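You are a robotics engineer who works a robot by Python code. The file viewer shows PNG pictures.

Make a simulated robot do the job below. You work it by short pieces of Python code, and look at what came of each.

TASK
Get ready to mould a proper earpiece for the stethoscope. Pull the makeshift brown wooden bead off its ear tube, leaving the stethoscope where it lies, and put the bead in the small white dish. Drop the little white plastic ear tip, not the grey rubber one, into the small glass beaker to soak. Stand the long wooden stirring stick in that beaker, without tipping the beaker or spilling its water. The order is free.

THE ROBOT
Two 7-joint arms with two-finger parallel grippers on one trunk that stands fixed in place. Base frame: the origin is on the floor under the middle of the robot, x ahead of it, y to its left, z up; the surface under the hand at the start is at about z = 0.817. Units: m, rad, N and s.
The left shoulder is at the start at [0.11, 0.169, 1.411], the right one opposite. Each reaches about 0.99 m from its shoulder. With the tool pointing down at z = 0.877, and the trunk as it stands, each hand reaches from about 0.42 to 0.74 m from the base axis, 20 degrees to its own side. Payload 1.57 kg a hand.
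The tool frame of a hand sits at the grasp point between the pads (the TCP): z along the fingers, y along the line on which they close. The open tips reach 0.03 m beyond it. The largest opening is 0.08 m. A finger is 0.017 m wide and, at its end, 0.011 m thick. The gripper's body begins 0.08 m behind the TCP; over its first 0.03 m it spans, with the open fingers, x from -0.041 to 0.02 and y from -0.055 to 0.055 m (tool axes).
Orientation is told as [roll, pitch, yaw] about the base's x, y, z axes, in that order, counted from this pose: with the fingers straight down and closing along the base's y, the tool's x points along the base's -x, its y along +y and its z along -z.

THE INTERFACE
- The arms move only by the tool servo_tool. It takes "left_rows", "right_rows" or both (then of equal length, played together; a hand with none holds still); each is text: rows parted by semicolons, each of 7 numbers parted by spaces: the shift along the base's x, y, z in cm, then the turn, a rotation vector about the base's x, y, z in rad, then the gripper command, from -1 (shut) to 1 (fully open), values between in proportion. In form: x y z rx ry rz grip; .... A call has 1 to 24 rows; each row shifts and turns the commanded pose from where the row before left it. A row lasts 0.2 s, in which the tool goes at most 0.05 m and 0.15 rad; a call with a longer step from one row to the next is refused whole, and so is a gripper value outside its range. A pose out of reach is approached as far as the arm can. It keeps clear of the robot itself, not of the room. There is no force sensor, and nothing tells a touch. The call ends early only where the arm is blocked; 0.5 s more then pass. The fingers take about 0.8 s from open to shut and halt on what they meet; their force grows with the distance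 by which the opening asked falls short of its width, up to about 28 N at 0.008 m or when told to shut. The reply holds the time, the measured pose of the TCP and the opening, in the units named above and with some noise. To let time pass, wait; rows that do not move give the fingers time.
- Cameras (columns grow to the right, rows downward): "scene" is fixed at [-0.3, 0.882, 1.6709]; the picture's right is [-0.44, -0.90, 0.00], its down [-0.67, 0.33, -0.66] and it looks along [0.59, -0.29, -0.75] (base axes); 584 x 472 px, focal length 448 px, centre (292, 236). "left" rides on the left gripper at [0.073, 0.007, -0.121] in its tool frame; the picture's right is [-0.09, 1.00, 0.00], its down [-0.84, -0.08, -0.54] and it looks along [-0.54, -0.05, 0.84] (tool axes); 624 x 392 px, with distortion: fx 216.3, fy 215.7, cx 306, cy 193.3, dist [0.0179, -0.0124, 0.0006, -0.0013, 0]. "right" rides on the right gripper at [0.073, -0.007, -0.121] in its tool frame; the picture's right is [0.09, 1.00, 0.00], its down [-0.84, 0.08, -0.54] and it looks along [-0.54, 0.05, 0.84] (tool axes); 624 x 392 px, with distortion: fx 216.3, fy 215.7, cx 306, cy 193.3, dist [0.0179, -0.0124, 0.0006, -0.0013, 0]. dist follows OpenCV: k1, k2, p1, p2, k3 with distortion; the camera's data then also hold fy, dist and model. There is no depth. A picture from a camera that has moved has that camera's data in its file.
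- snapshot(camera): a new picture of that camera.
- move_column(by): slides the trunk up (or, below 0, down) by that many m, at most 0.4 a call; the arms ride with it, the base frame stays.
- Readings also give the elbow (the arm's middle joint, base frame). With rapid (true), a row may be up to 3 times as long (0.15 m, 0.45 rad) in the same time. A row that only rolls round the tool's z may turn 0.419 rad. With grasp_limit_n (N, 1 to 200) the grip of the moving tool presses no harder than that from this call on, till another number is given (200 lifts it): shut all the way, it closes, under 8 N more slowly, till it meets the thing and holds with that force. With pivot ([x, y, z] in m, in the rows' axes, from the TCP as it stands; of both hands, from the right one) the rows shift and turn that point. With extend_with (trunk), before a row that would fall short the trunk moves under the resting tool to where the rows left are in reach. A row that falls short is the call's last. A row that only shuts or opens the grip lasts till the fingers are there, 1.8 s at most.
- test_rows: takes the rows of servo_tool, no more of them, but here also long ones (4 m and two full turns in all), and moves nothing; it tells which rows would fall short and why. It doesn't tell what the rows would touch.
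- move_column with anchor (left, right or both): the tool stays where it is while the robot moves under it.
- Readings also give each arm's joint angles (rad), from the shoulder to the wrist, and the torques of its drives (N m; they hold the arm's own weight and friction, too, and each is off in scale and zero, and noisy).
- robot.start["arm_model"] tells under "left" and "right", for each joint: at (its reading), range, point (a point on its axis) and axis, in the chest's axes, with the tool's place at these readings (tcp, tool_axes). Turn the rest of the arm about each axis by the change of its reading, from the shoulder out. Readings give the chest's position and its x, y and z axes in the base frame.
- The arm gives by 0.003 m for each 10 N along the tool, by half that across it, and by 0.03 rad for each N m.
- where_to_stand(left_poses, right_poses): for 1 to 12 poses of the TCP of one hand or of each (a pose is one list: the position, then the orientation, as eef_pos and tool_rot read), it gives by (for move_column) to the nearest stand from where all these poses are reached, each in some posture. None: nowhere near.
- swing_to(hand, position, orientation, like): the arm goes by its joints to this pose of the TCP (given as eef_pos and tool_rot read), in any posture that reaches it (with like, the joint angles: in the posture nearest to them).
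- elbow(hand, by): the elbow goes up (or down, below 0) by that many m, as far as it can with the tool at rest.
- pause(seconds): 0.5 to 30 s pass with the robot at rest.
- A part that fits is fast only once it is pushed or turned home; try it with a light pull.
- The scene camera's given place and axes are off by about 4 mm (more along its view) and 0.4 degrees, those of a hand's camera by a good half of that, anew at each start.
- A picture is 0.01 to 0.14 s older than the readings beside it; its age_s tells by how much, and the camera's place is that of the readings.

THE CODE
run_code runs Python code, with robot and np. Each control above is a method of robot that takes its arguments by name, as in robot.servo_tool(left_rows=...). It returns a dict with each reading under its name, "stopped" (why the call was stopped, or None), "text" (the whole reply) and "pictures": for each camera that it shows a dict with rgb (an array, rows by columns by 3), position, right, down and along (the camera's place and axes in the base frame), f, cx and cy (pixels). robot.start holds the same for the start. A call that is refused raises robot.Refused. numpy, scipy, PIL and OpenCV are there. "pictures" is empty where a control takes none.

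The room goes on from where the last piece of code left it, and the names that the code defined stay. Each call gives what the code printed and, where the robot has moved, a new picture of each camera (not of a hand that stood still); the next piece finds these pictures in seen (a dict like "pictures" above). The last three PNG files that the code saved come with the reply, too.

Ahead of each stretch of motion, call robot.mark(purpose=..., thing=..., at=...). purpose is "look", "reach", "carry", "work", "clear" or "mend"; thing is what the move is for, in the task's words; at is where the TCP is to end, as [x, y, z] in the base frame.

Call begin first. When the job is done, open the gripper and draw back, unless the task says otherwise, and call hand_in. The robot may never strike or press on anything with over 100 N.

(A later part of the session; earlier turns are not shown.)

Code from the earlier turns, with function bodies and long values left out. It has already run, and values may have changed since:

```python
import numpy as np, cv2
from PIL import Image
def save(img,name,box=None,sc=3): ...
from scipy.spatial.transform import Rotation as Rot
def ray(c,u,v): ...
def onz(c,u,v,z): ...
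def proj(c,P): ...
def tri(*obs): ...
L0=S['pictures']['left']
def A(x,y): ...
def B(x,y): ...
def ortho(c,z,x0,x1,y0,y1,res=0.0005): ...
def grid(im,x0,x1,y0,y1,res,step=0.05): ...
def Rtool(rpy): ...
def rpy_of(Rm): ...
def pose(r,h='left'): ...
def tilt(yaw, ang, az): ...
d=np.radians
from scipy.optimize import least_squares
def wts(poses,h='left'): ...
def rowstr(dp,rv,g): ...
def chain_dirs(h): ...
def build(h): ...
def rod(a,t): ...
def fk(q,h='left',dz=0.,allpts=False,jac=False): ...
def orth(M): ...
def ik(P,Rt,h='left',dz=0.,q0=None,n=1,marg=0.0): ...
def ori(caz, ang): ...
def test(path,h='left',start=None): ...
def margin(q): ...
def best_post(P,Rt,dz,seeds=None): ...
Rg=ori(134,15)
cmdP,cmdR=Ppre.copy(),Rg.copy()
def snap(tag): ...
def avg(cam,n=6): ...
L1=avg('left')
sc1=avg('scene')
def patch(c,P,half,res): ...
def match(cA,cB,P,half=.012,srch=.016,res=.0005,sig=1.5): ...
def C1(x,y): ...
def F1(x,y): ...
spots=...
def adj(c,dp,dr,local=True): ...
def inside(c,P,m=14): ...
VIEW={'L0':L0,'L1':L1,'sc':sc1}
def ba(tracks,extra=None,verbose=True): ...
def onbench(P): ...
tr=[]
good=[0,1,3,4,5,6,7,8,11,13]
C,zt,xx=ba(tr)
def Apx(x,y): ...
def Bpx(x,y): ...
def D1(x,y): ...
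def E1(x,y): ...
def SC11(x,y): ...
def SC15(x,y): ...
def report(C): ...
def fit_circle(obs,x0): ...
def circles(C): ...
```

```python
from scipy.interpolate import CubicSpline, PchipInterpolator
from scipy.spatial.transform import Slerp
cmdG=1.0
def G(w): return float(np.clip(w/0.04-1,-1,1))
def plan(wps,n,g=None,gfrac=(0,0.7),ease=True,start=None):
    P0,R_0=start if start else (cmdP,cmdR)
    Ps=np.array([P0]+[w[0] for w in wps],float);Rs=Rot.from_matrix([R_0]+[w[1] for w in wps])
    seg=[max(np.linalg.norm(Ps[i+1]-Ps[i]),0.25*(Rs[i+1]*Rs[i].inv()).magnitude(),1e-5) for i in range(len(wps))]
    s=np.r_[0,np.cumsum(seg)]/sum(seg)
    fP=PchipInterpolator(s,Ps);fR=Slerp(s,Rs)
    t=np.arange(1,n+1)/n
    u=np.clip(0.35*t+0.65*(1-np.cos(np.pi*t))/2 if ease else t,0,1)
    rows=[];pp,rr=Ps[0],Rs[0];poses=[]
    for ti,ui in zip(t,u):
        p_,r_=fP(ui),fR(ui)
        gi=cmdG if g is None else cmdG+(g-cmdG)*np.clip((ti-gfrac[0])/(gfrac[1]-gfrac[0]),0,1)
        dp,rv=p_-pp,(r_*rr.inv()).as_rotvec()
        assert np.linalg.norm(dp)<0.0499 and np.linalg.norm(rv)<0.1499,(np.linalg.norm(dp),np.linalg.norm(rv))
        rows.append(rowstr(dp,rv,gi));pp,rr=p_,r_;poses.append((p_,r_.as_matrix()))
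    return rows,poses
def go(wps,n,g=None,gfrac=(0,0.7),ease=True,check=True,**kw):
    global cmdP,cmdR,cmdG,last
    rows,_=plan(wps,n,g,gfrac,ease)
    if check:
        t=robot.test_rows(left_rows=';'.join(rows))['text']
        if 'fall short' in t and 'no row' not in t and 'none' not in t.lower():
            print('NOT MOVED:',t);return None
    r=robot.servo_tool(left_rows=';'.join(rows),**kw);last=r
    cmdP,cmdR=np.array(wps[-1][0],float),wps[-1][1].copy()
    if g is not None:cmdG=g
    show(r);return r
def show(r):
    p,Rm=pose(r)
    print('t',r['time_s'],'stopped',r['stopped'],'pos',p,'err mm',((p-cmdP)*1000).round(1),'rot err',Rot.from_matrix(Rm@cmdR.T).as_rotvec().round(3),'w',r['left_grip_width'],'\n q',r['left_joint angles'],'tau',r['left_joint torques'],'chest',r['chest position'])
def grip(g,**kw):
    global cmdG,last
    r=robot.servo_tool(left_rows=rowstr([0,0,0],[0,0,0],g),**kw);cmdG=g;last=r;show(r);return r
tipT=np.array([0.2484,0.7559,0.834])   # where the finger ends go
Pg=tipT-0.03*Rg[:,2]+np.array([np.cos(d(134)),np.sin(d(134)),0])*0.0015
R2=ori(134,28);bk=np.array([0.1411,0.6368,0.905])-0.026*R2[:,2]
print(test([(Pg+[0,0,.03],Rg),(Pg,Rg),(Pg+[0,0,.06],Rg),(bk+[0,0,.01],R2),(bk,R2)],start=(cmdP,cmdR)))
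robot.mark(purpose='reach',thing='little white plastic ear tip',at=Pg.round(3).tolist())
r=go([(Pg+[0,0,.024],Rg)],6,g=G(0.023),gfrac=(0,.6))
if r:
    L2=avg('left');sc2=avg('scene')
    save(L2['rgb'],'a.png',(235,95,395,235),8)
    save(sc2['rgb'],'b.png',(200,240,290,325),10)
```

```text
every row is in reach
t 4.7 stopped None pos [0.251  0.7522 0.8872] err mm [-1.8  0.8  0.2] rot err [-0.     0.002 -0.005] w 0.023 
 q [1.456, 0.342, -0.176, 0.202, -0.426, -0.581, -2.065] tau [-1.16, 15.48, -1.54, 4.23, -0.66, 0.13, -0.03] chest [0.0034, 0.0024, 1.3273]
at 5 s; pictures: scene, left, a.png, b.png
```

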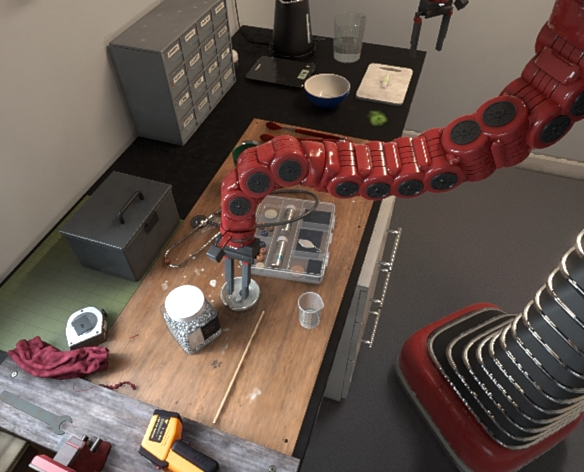

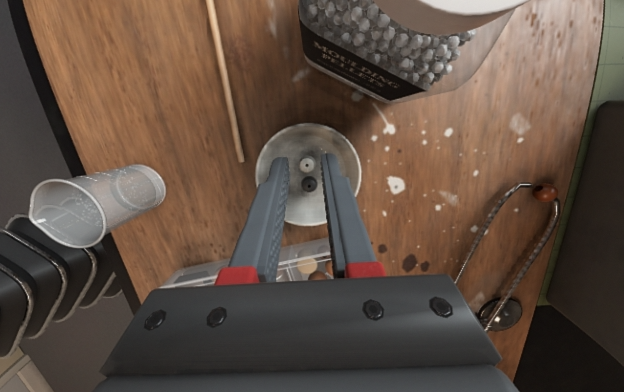

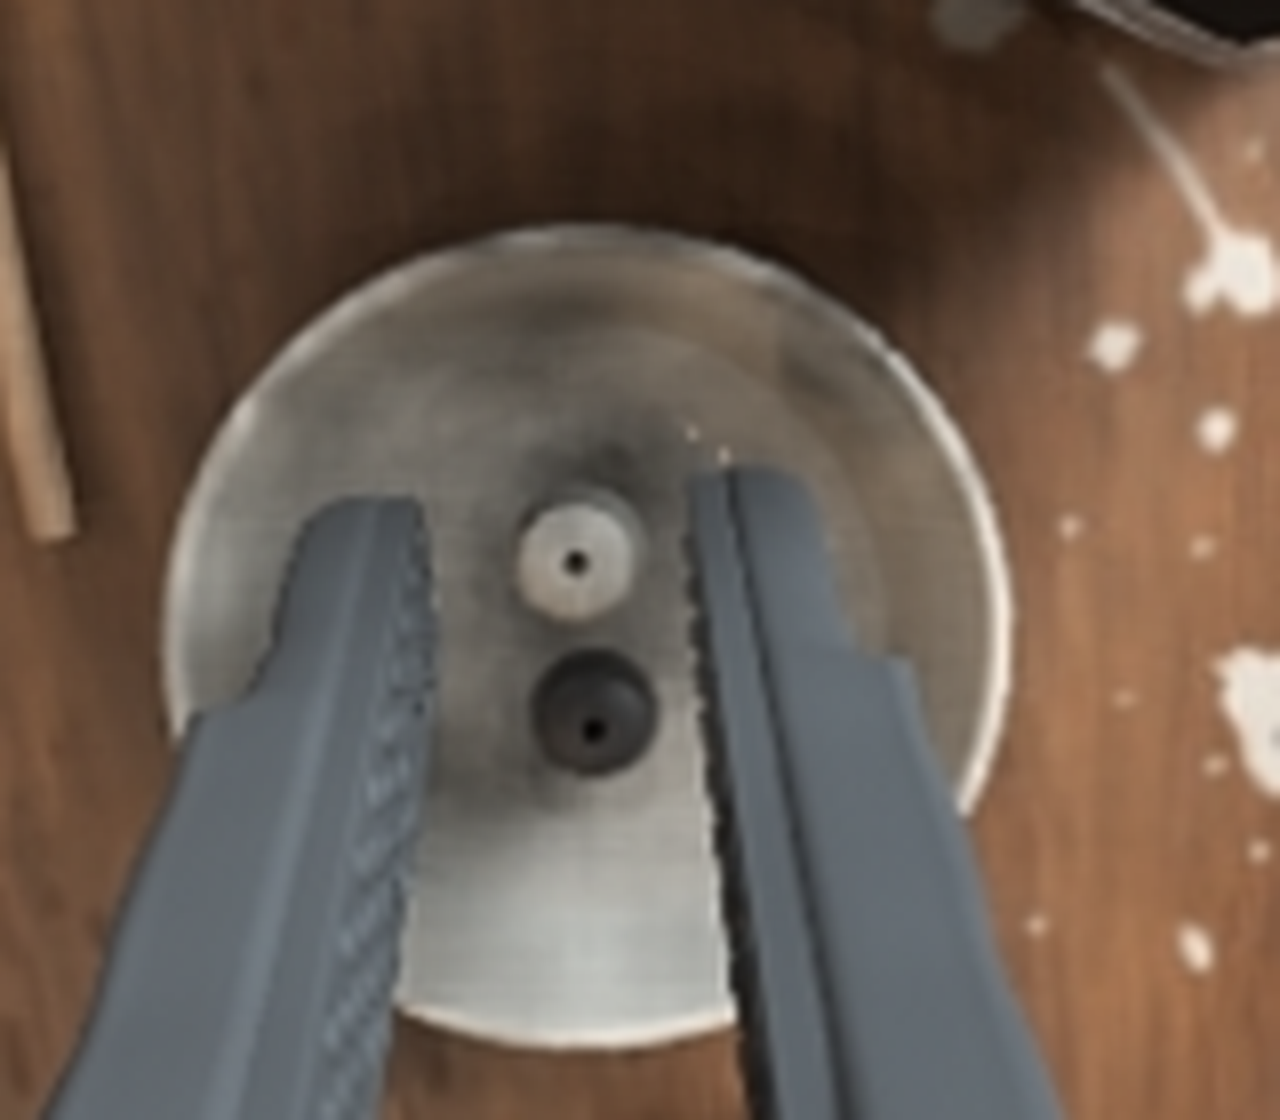

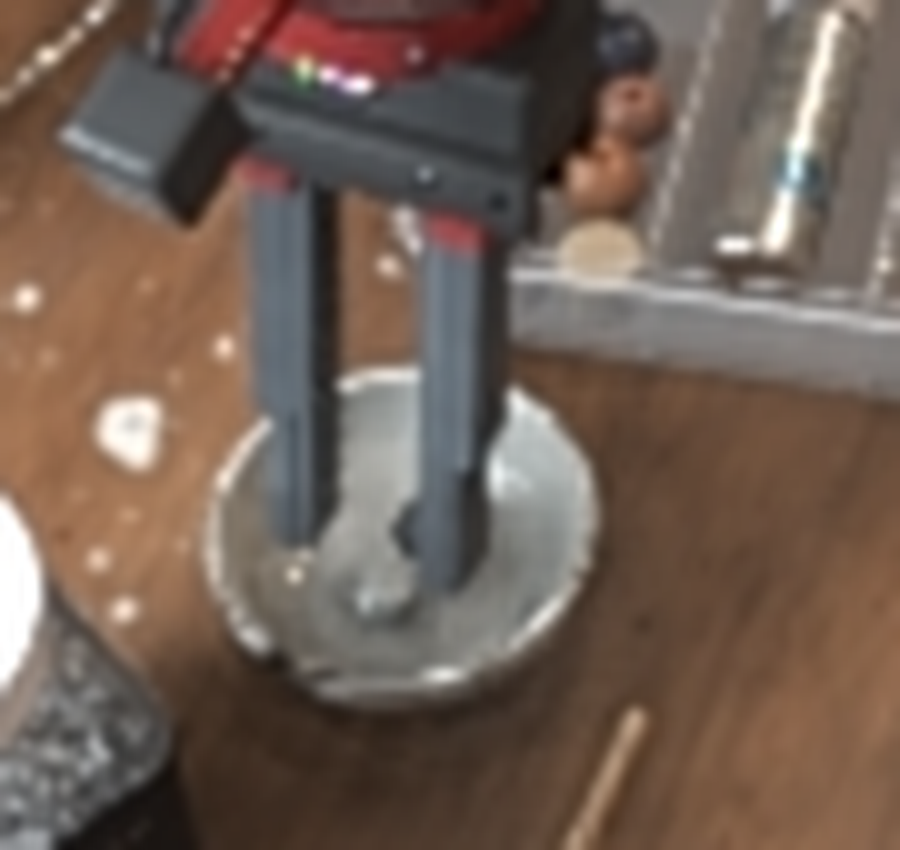

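```python
VIEW['L2']=L2;r2=last
X={k:v for k,v in C.items()}
X['L2']=adj(L2,xx[6:9],xx[9:12])
pts=[onz(C['L1'],*spots[i],zt) for i in [0,1,2,3,4,6,7,8,9,10,11,12,13,15]]+[np.array([.3235,.797,zt]),np.array([.397,.748,zt])]
for P in pts:
    if not inside(X['L2'],P):continue
    for k,kw,th in (('L0',{},.9),('L1',{},.9),('sc',dict(sig=3),.9)):
        a=match(X['L2'],X[k],P,srch=.005,**kw)
        if a[0]>th and np.linalg.norm(a[2])<.003: tr.append(('L2',proj(X['L2'],P),k,a[1]))
print(len(tr))
C,zt,xx=ba(tr)
def C2(x,y): return (235+x/8-.5,95+y/8-.5)
print('white',tri((C['sc'],*Apx(445,579)),(C['L0'],*Bpx(639,253)),(C['L1'],*C1(516,458)),(C['L2'],*C2(576,562))))
report(C);circles(C)
p,Rm=pose(r2);w=r2['left_grip_width']
im=cv2.resize(L2['rgb'][95:235,235:395],None,fx=8,fy=8,interpolation=cv2.INTER_CUBIC)
ims=cv2.resize(sc2['rgb'][240:325,200:290],None,fx=10,fy=10,interpolation=cv2.INTER_CUBIC)
def draw_f(im,c,o,s,p,Rm,w,col=(0,255,0),L=0.0):
    for sg in(-1,1):
        Q=[p+Rm@[x,sg*(w/2+y),z] for x,y,z in[(.0085,0,L),(.0085,0,.03),(-.0085,0,.03),(-.0085,.011,.03),(.0085,.011,.03),(.0085,0,.03)]]
        uv=((proj(c,Q)+.5-o)*s).astype(np.int32);cv2.polylines(im,[uv],False,col,1)
draw_f(im,C['L2'],np.array([235,95]),8,p,Rm,w);draw_f(ims,C['sc'],np.array([200,240]),10,p,Rm,w)
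Image.fromarray(im).save('a.png');Image.fromarray(ims).save('b.png')
save(L2['rgb'],'c.png',(470,160,590,340),7)
```

```text
51
scene [-0.0053 -0.0007  0.001  -0.002  -0.0055  0.0083] mount [ 0.      0.0014  0.0004 -0.0022 -0.0006 -0.0025] z 0.8262 +- 0.0025 med res 0.17
[[ 0.0001  0.     -0.0002 -0.0001  0.0005 -0.0002]
 [-0.0006 -0.0002  0.0003 -0.0008 -0.0012 -0.0009]
 [ 0.0005  0.0003 -0.      0.0002  0.0004  0.0004]]
white (array([0.2478, 0.7561, 0.8438]), [0.0008, 0.0004, 0.0003, 0.0005])
white (array([0.2477, 0.7562, 0.8437]), [0.0006, 0.0004, 0.0005])
grey (array([0.2602, 0.7437, 0.842 ]), [0.0004, 0.0004, 0.0])
bead (array([0.4254, 0.868 , 0.8385]), [0.0002, 0.0002])
bare end (array([0.4145, 0.8666, 0.8338]), [0.0012, 0.0012])
stick end (array([0.2017, 0.7187, 0.8309]), [0.0003, 0.0005, 0.0006])
dish rim (array([0.2543, 0.7497, 0.854 , 0.0416]), np.float64(0.0007))
beaker rim (array([0.1405, 0.637 , 0.8945, 0.0244]), np.float64(0.0014))
beaker base (array([0.1404, 0.6373, 0.8257, 0.0211]), np.float64(0.0007))
spout (array([0.1205, 0.6178, 0.8955]), [0.0006, 0.0006])
at 5 s; pictures: a.png, b.png, c.png
```

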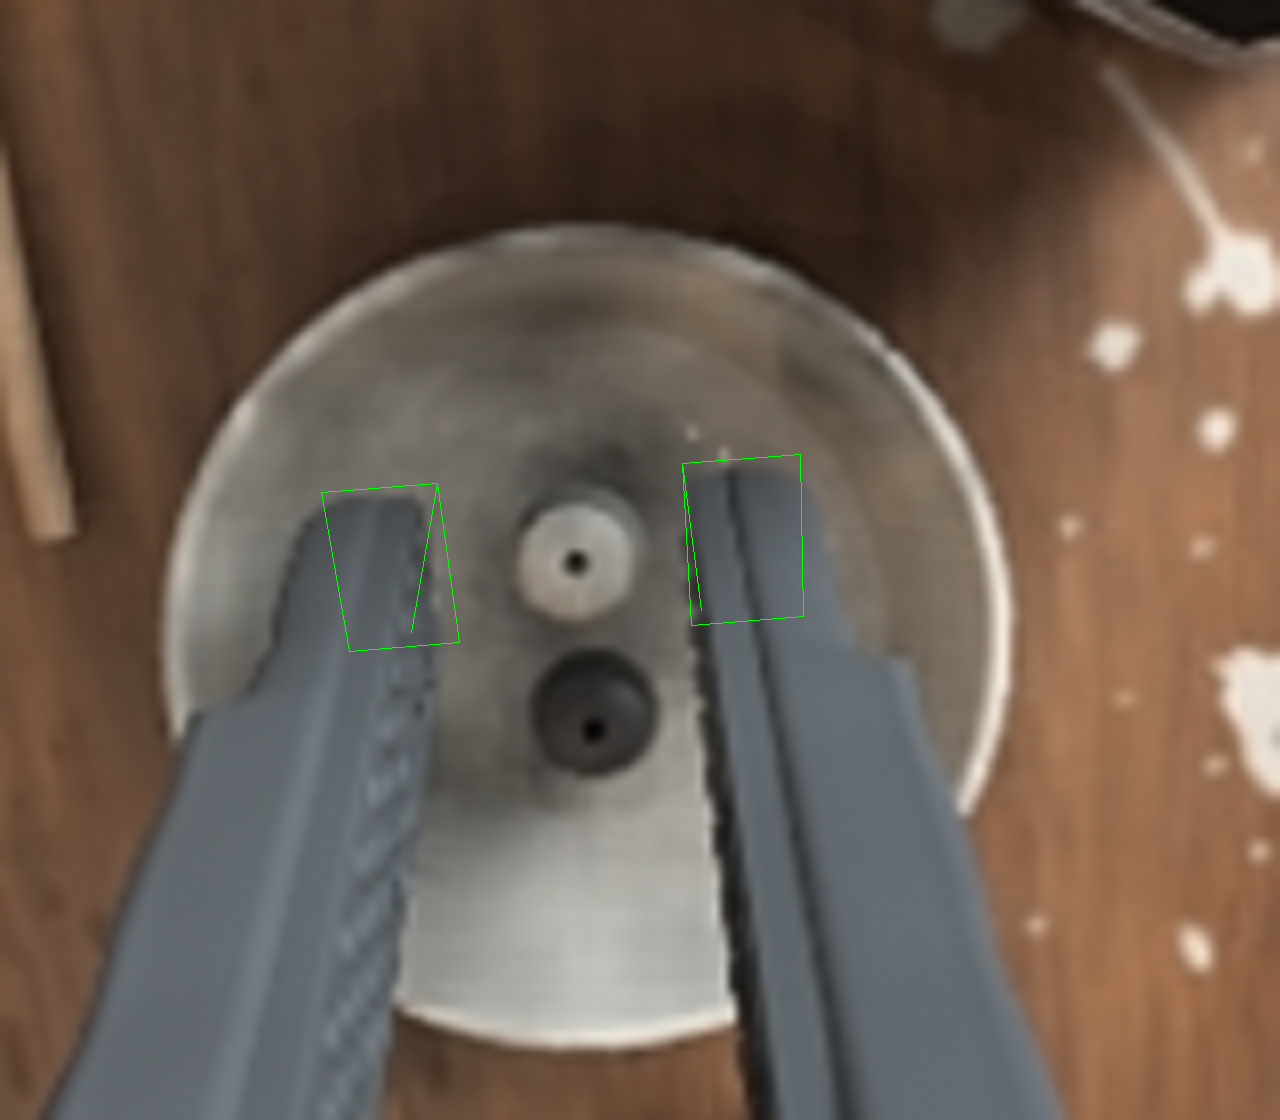

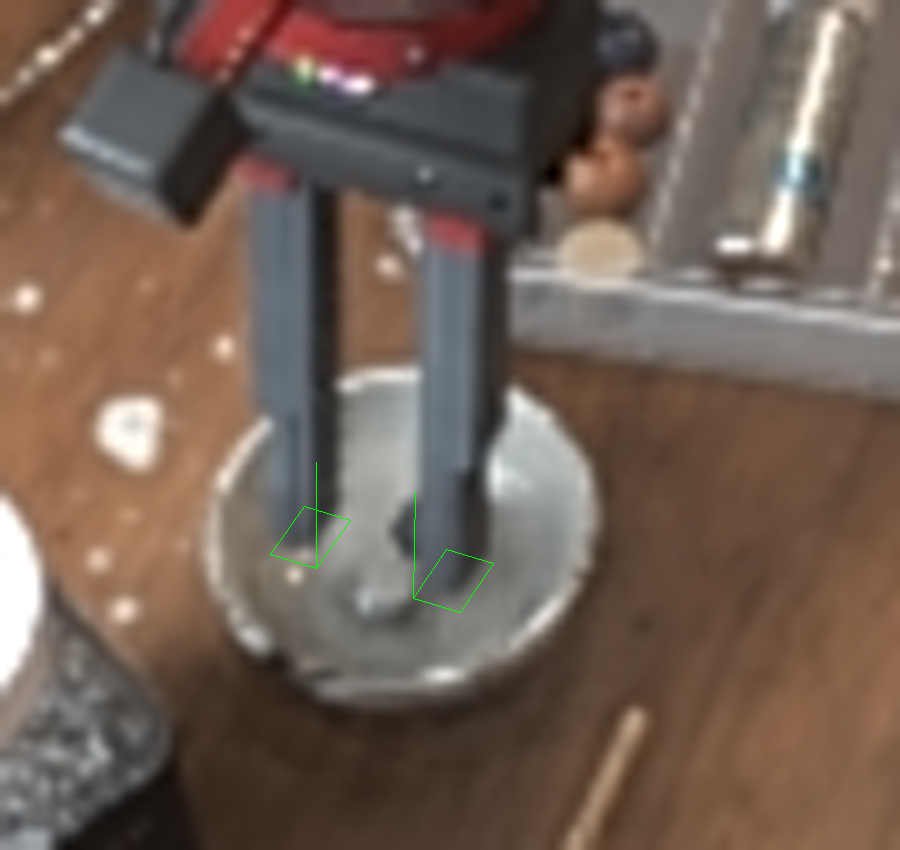

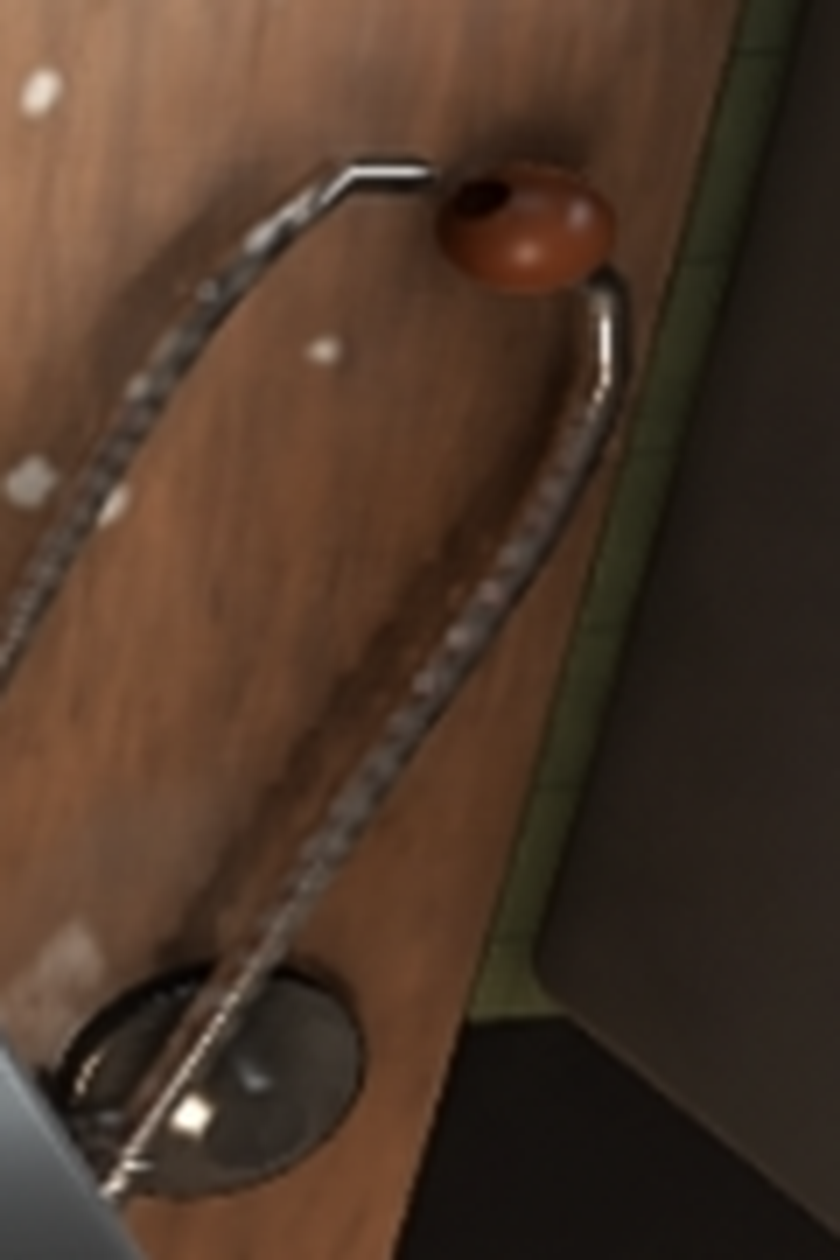

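```python
Pg=np.array([0.2478,0.7561,0.8348])-0.03*Rg[:,2]+[0.0004,0,0]
r=go([(Pg,Rg)],4)
r=grip(-1,grasp_limit_n=8)
L3=avg('left',3)
save(L3['rgb'],'a.png',(235,95,395,235),8)
```

```text
t 6.0 stopped None pos [0.2522 0.7507 0.8628] err mm [-1.4  0.2 -1. ] rot err [-0.002  0.001 -0.001] w 0.023 
 q [1.449, 0.34, -0.168, 0.183, -0.414, -0.553, -2.037] tau [-0.85, 15.23, -1.53, 4.28, -0.63, 0.28, -0.01] chest [0.0034, 0.0024, 1.3273]
t 7.2 stopped None pos [0.2524 0.7505 0.8629] err mm [-1.2 -0.  -0.9] rot err [-0.004  0.006 -0.002] w 0.0126 
 q [1.447, 0.34, -0.166, 0.182, -0.414, -0.553, -2.035] tau [-0.95, 15.23, -1.65, 4.35, -0.53, 0.1, 0.09] chest [0.0034, 0.0024, 1.3273]
at 7 s; pictures: scene, left, a.png
```

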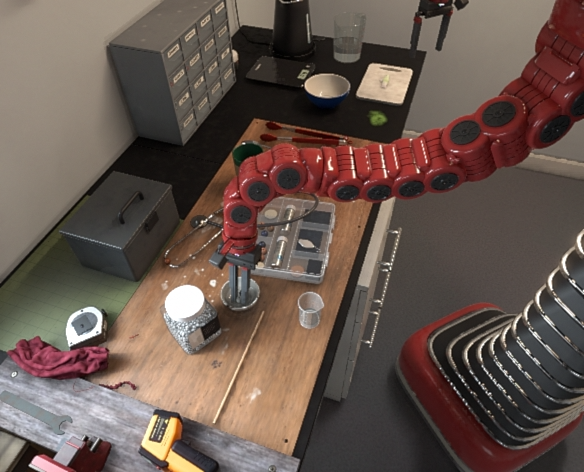

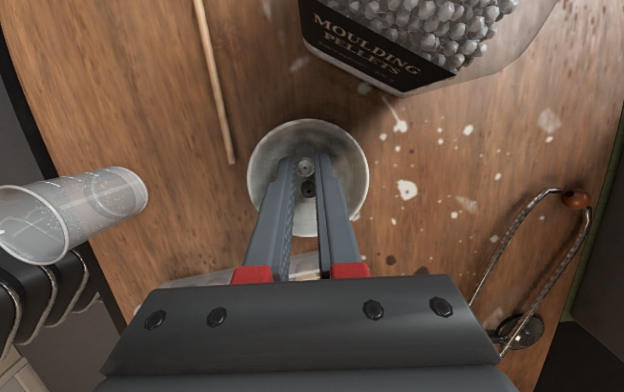

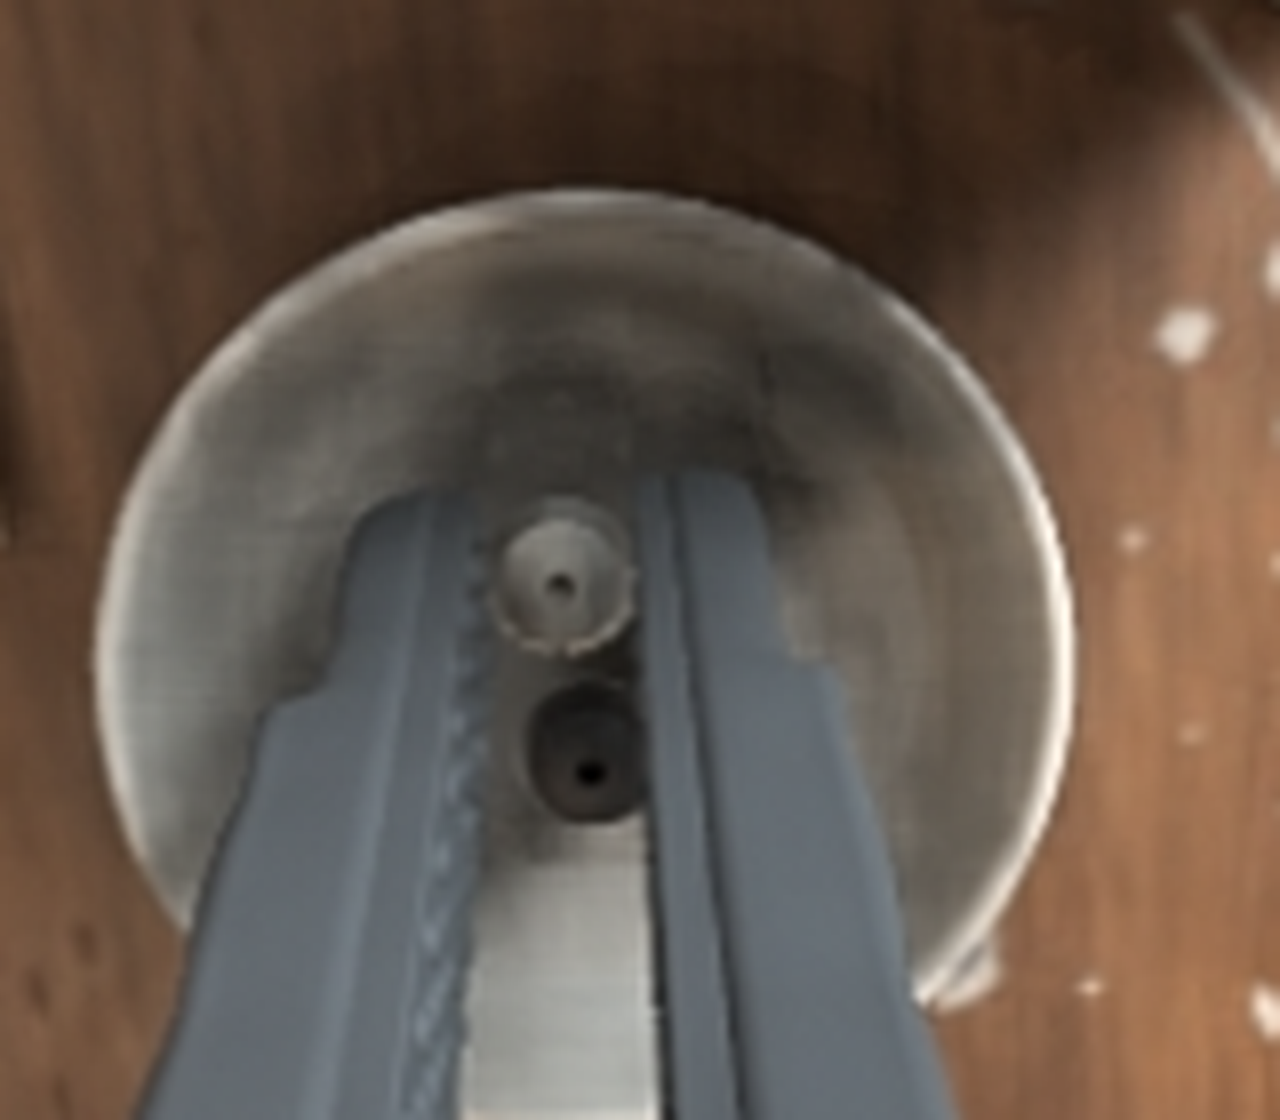

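```python
VIEW['L3']=L3;r3=last
R2=ori(134,28);bkc=np.array([0.1405,0.637])
Pb=np.r_[bkc,0.9055]-0.025*R2[:,2]
wps=[(Pg+[-0.004,-0.004,.045],ori(134,17)),(np.r_[(Pg[:2]+Pb[:2])/2,Pb[2]+.012],ori(134,23)),(Pb+[0.012,0.012,.012],R2),(Pb,R2)]
robot.mark(purpose='carry',thing='little white plastic ear tip',at=Pb.round(3).tolist())
r=go(wps,13)
if r:
    L4=avg('left');sc4=avg('scene',3);r4=r
    save(L4['rgb'],'a.png',(235,95,395,235),8)
    save(sc4['rgb'],'b.png',(265,250,355,340),10)
```

```text
t 10.4 stopped None pos [0.1474 0.6284 0.9294] err mm [-1.3 -0.2  1.8] rot err [-0.004 -0.001  0.   ] w 0.0126 
 q [1.389, 0.136, -0.407, 0.497, -1.276, -0.604, -2.698] tau [-1.14, 10.61, -1.61, 2.86, -0.63, 0.44, 0.07] chest [0.0044, -0.0001, 1.3253]
at 10 s; pictures: scene, left, a.png, b.png
```

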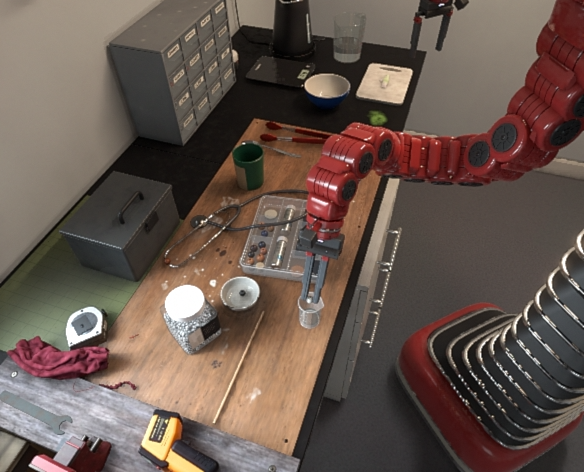

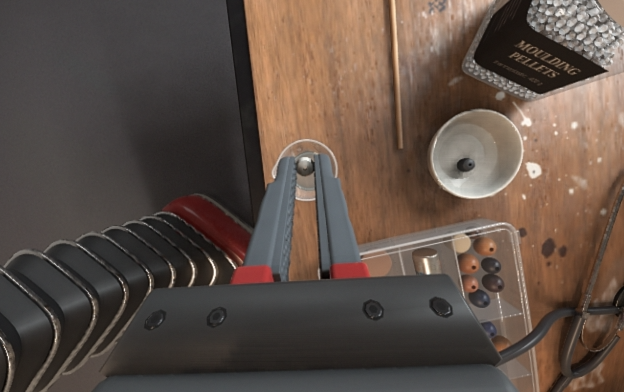

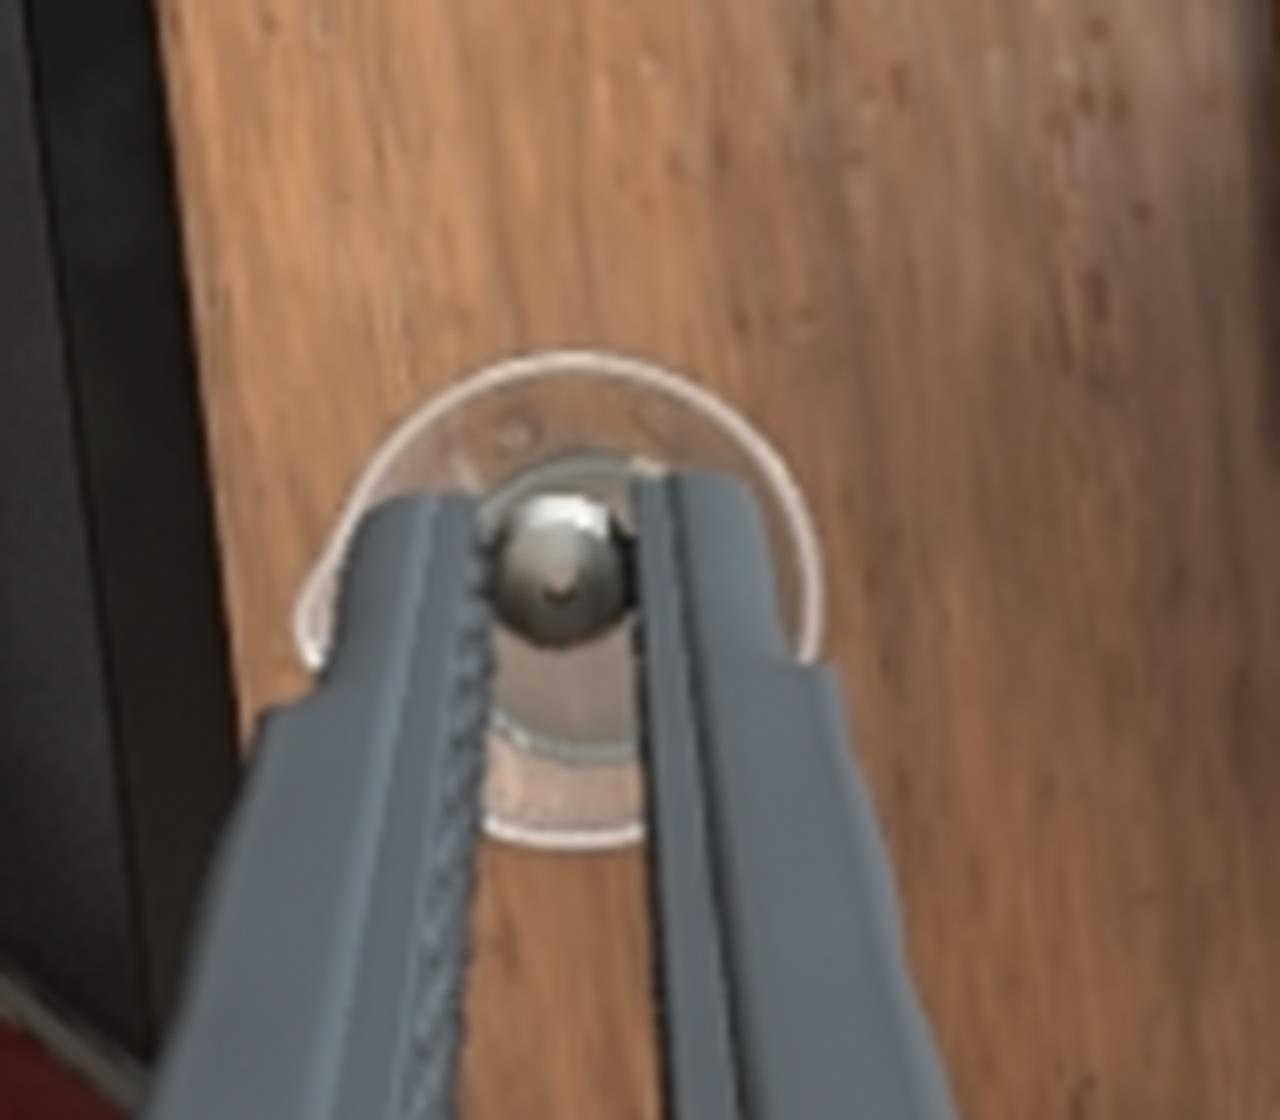

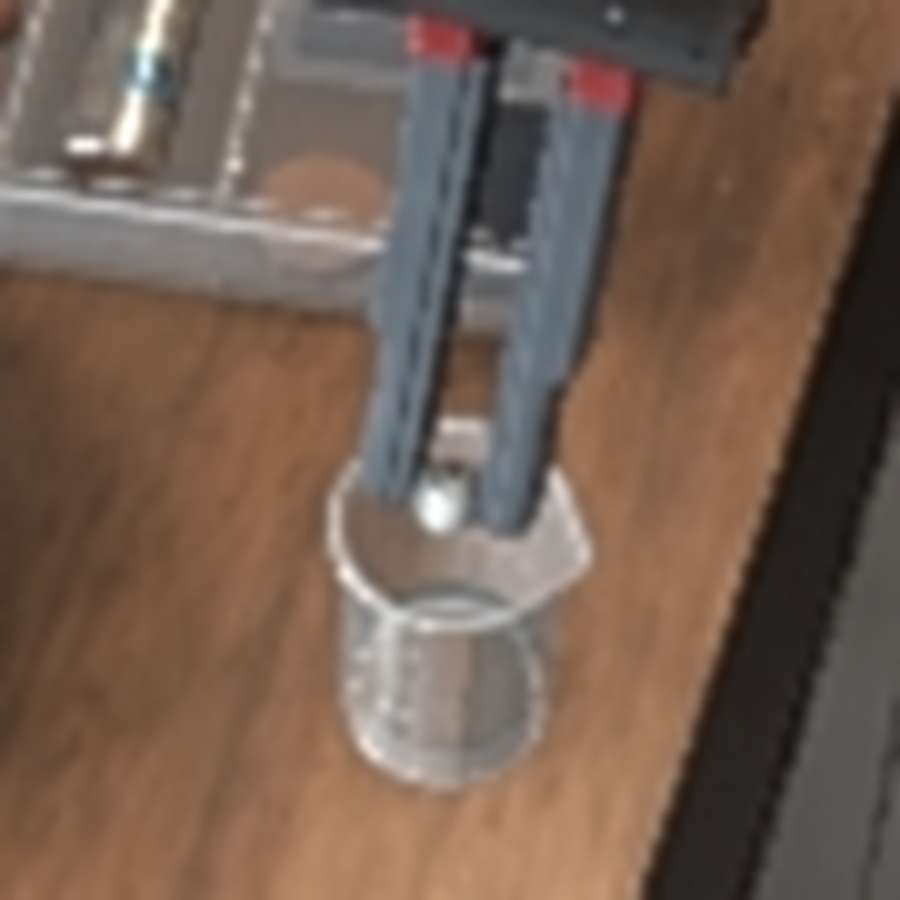

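```python
robot.mark(purpose='clear',thing='little white plastic ear tip',at=Pb.round(3).tolist())
r=grip(G(0.026));r5=r
L5=avg('left');sc5=avg('scene')
save(L5['rgb'],'a.png',(235,95,395,235),8)
save(sc5['rgb'],'b.png',(265,250,355,340),10)
save(sc5['rgb'],'c.png',(150,175,330,285),7)
```

```text
t 11.2 stopped None pos [0.1473 0.6282 0.9289] err mm [-1.4 -0.4  1.3] rot err [-0.006 -0.    -0.001] w 0.0256 
 q [1.389, 0.136, -0.407, 0.497, -1.274, -0.604, -2.697] tau [-1.18, 10.09, -1.54, 3.13, -0.56, 0.46, 0.08] chest [0.0044, -0.0001, 1.3253]
at 11 s; pictures: scene, left, a.png, b.png, c.png
```

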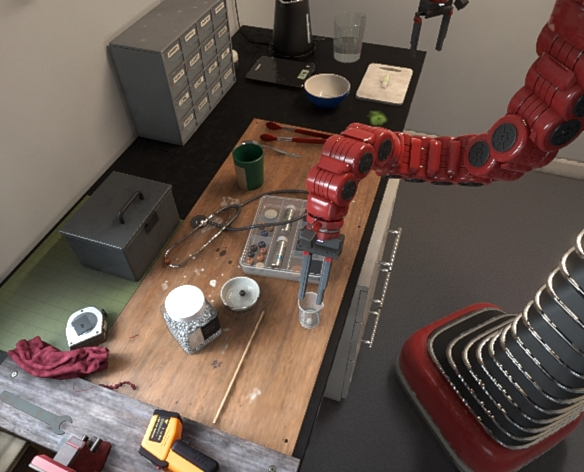

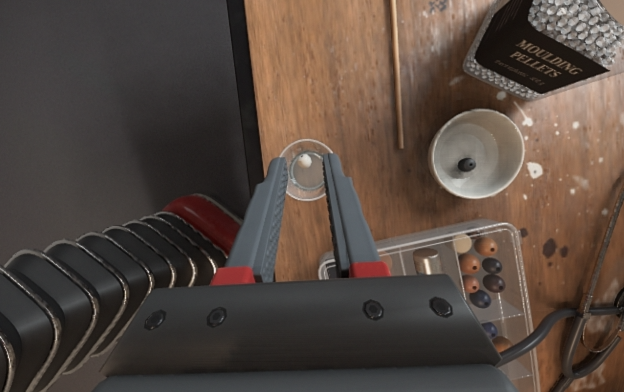

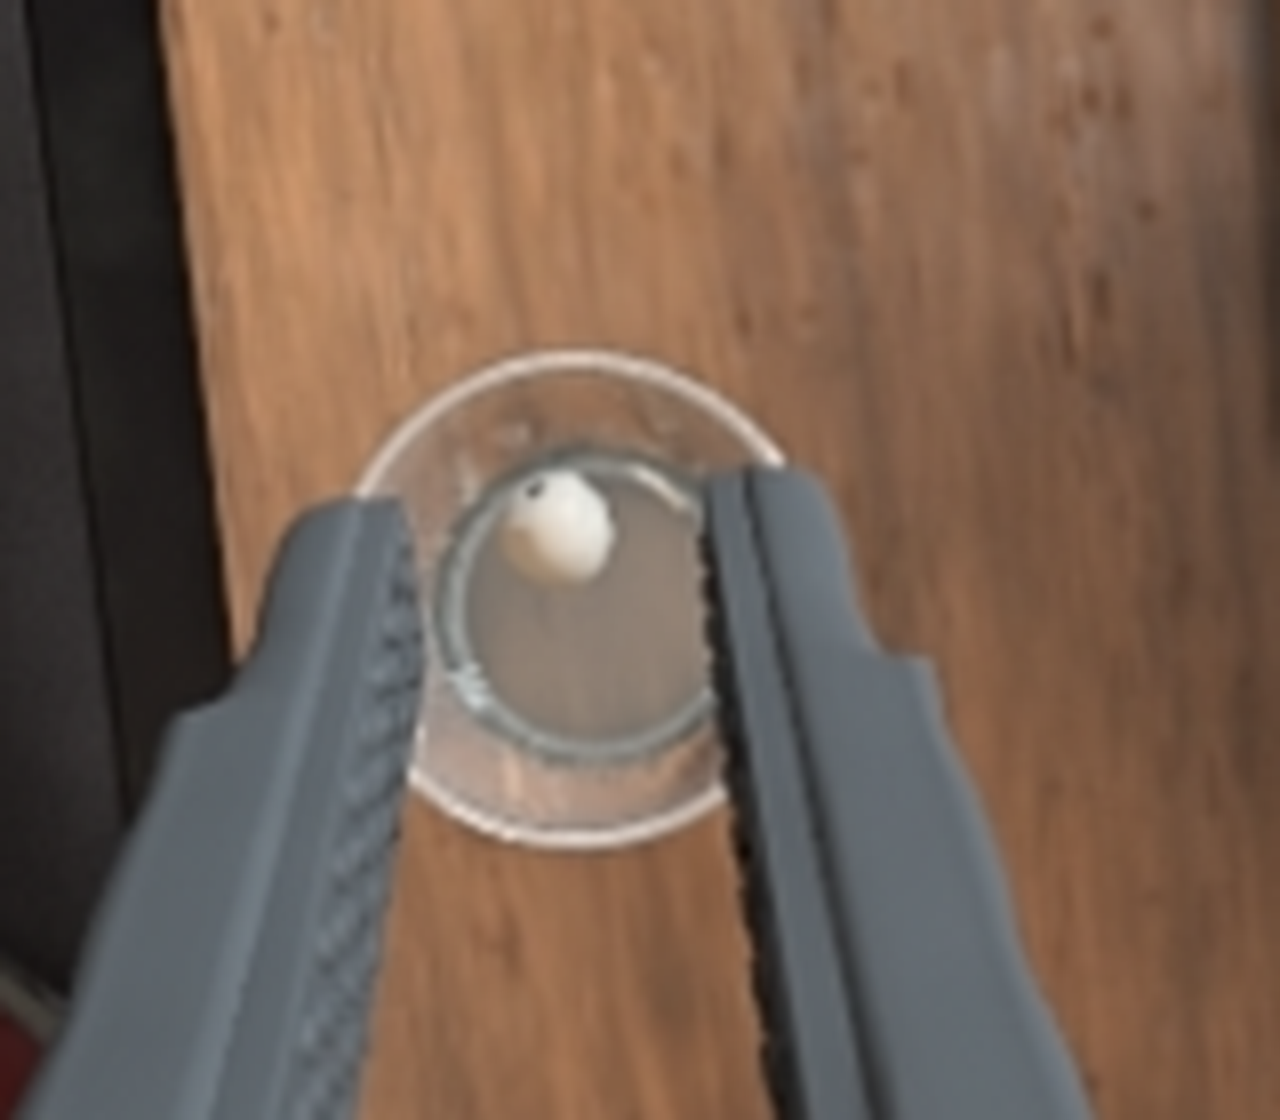

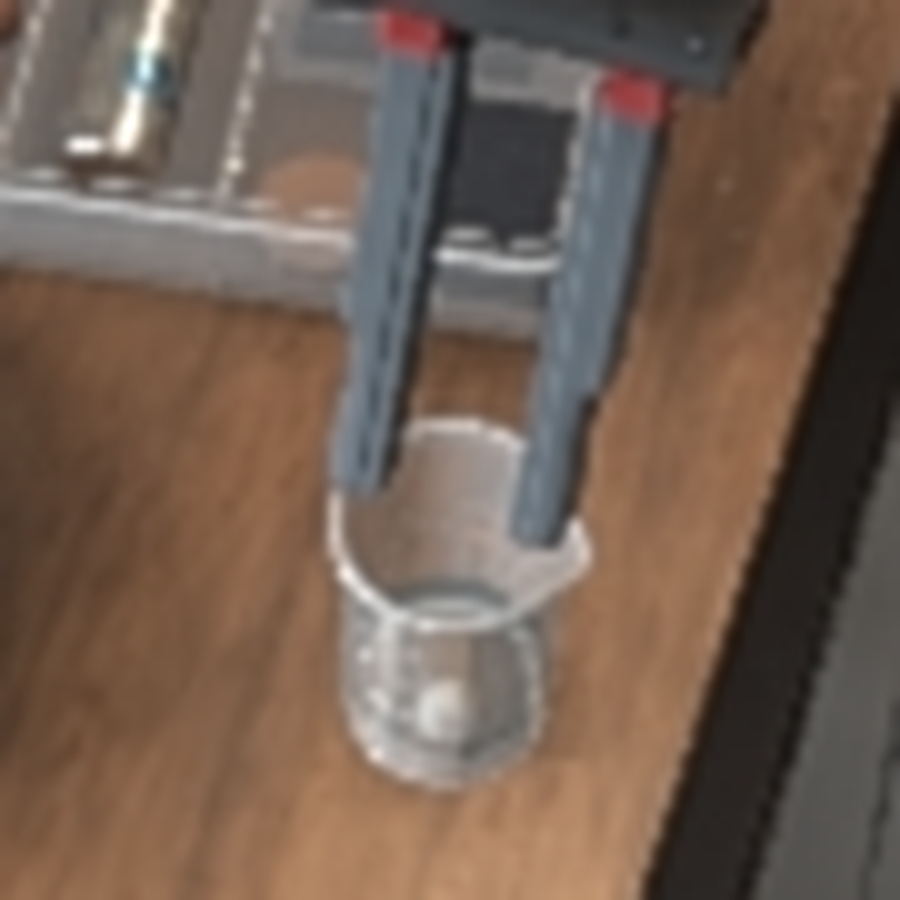

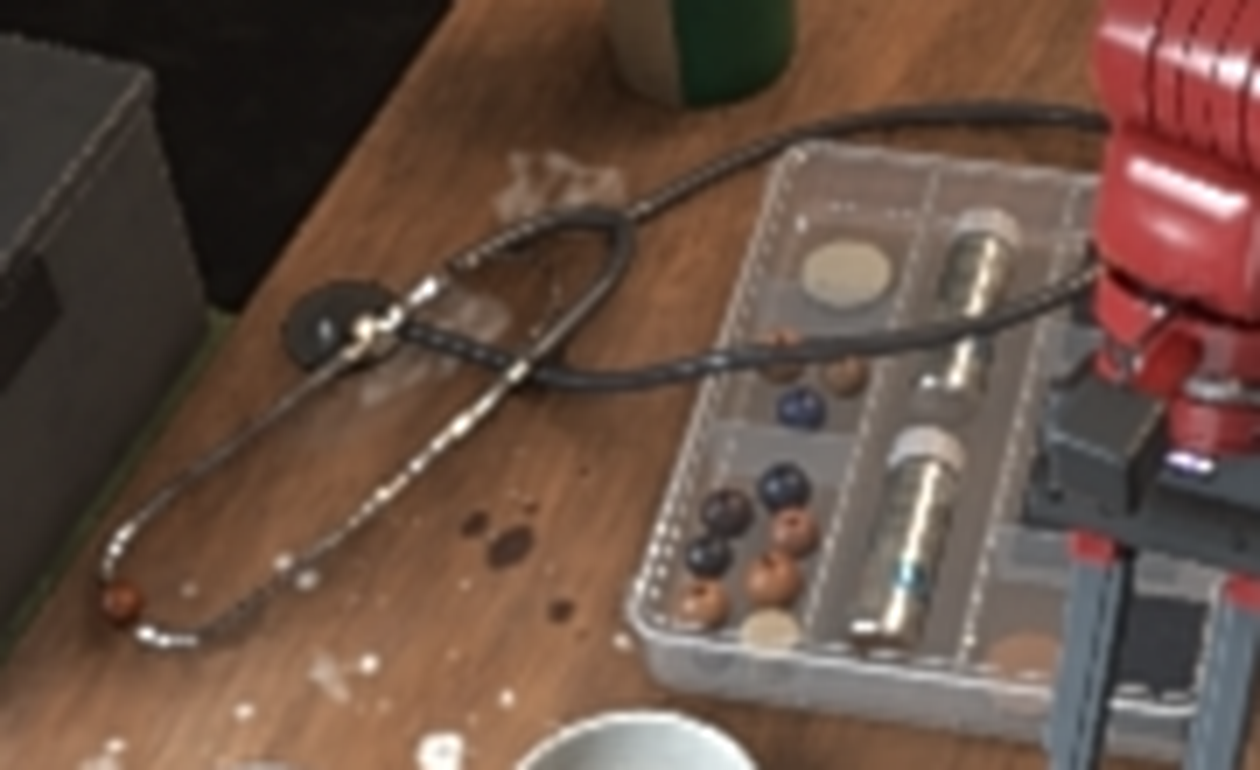

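```python
VIEW['L5']=L5
def addview(name,cands,others,th=.9):
    X=dict(C);X[name]=adj(VIEW[name],xx[6:9],xx[9:12]);n=0
    for P in cands:
        if not inside(X[name],P):continue
        for k in others:
            if not inside(X[k],P):continue
            a=match(X[name],X[k],P,srch=.006,sig=3 if k=='sc' else 1.5)
            if a[0]>th and np.linalg.norm(a[2])<.0045: tr.append((name,proj(X[name],P),k,a[1]));n+=1
    print(name,'added',n)
pts+= [np.array([.365,.735,zt]),np.array([.136,.85,zt])]
addview('L3',pts,['L0','L1','L2','sc']);addview('L5',pts,['L0','L1','L2','sc'])
C,zt,xx=ba(tr)
report(C);circles(C)
save(L3['rgb'],'a.png',(525,170,605,240),15)
save(L2['rgb'],'b.png',(500,165,580,235),15)
save(sc5['rgb'],'c.png',(155,240,195,280),25)
```

```text
L3 added 42
L5 added 22
scene [-0.0045 -0.001   0.001  -0.0022 -0.0061  0.0064] mount [-0.0003  0.0008  0.0014 -0.0031 -0.     -0.0046] z 0.8248 +- 0.0021 med res 0.17
[[ 0.0001  0.0001 -0.0003 -0.0005  0.0004 -0.0001]
 [-0.0005  0.0001  0.0005 -0.0019 -0.0009 -0.    ]
 [ 0.0008  0.0008  0.0001 -0.0008  0.0003  0.0011]
 [-0.0004 -0.0007  0.0001  0.001  -0.0008 -0.0018]
 [ 0.0001 -0.0003 -0.0003  0.0012  0.0011 -0.0006]]
white (array([0.2481, 0.7557, 0.8426]), [0.0006, 0.0003, 0.0004])
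grey (array([0.2606, 0.7432, 0.8408]), [0.0004, 0.0004, 0.0001])
bead (array([0.4258, 0.8679, 0.8372]), [0.0002, 0.0002])
bare end (array([0.415 , 0.8665, 0.8324]), [0.0012, 0.0012])
stick end (array([0.2022, 0.718 , 0.8296]), [0.0002, 0.0006, 0.0006])
dish rim (array([0.2547, 0.7492, 0.8528, 0.0416]), np.float64(0.0006))
beaker rim (array([0.141 , 0.6363, 0.8933, 0.0244]), np.float64(0.0011))
beaker base (array([0.1409, 0.6364, 0.8244, 0.0212]), np.float64(0.0005))
spout (array([0.121 , 0.617 , 0.8943]), [0.0008, 0.0008])
at 11 s; pictures: a.png, b.png, c.png
```

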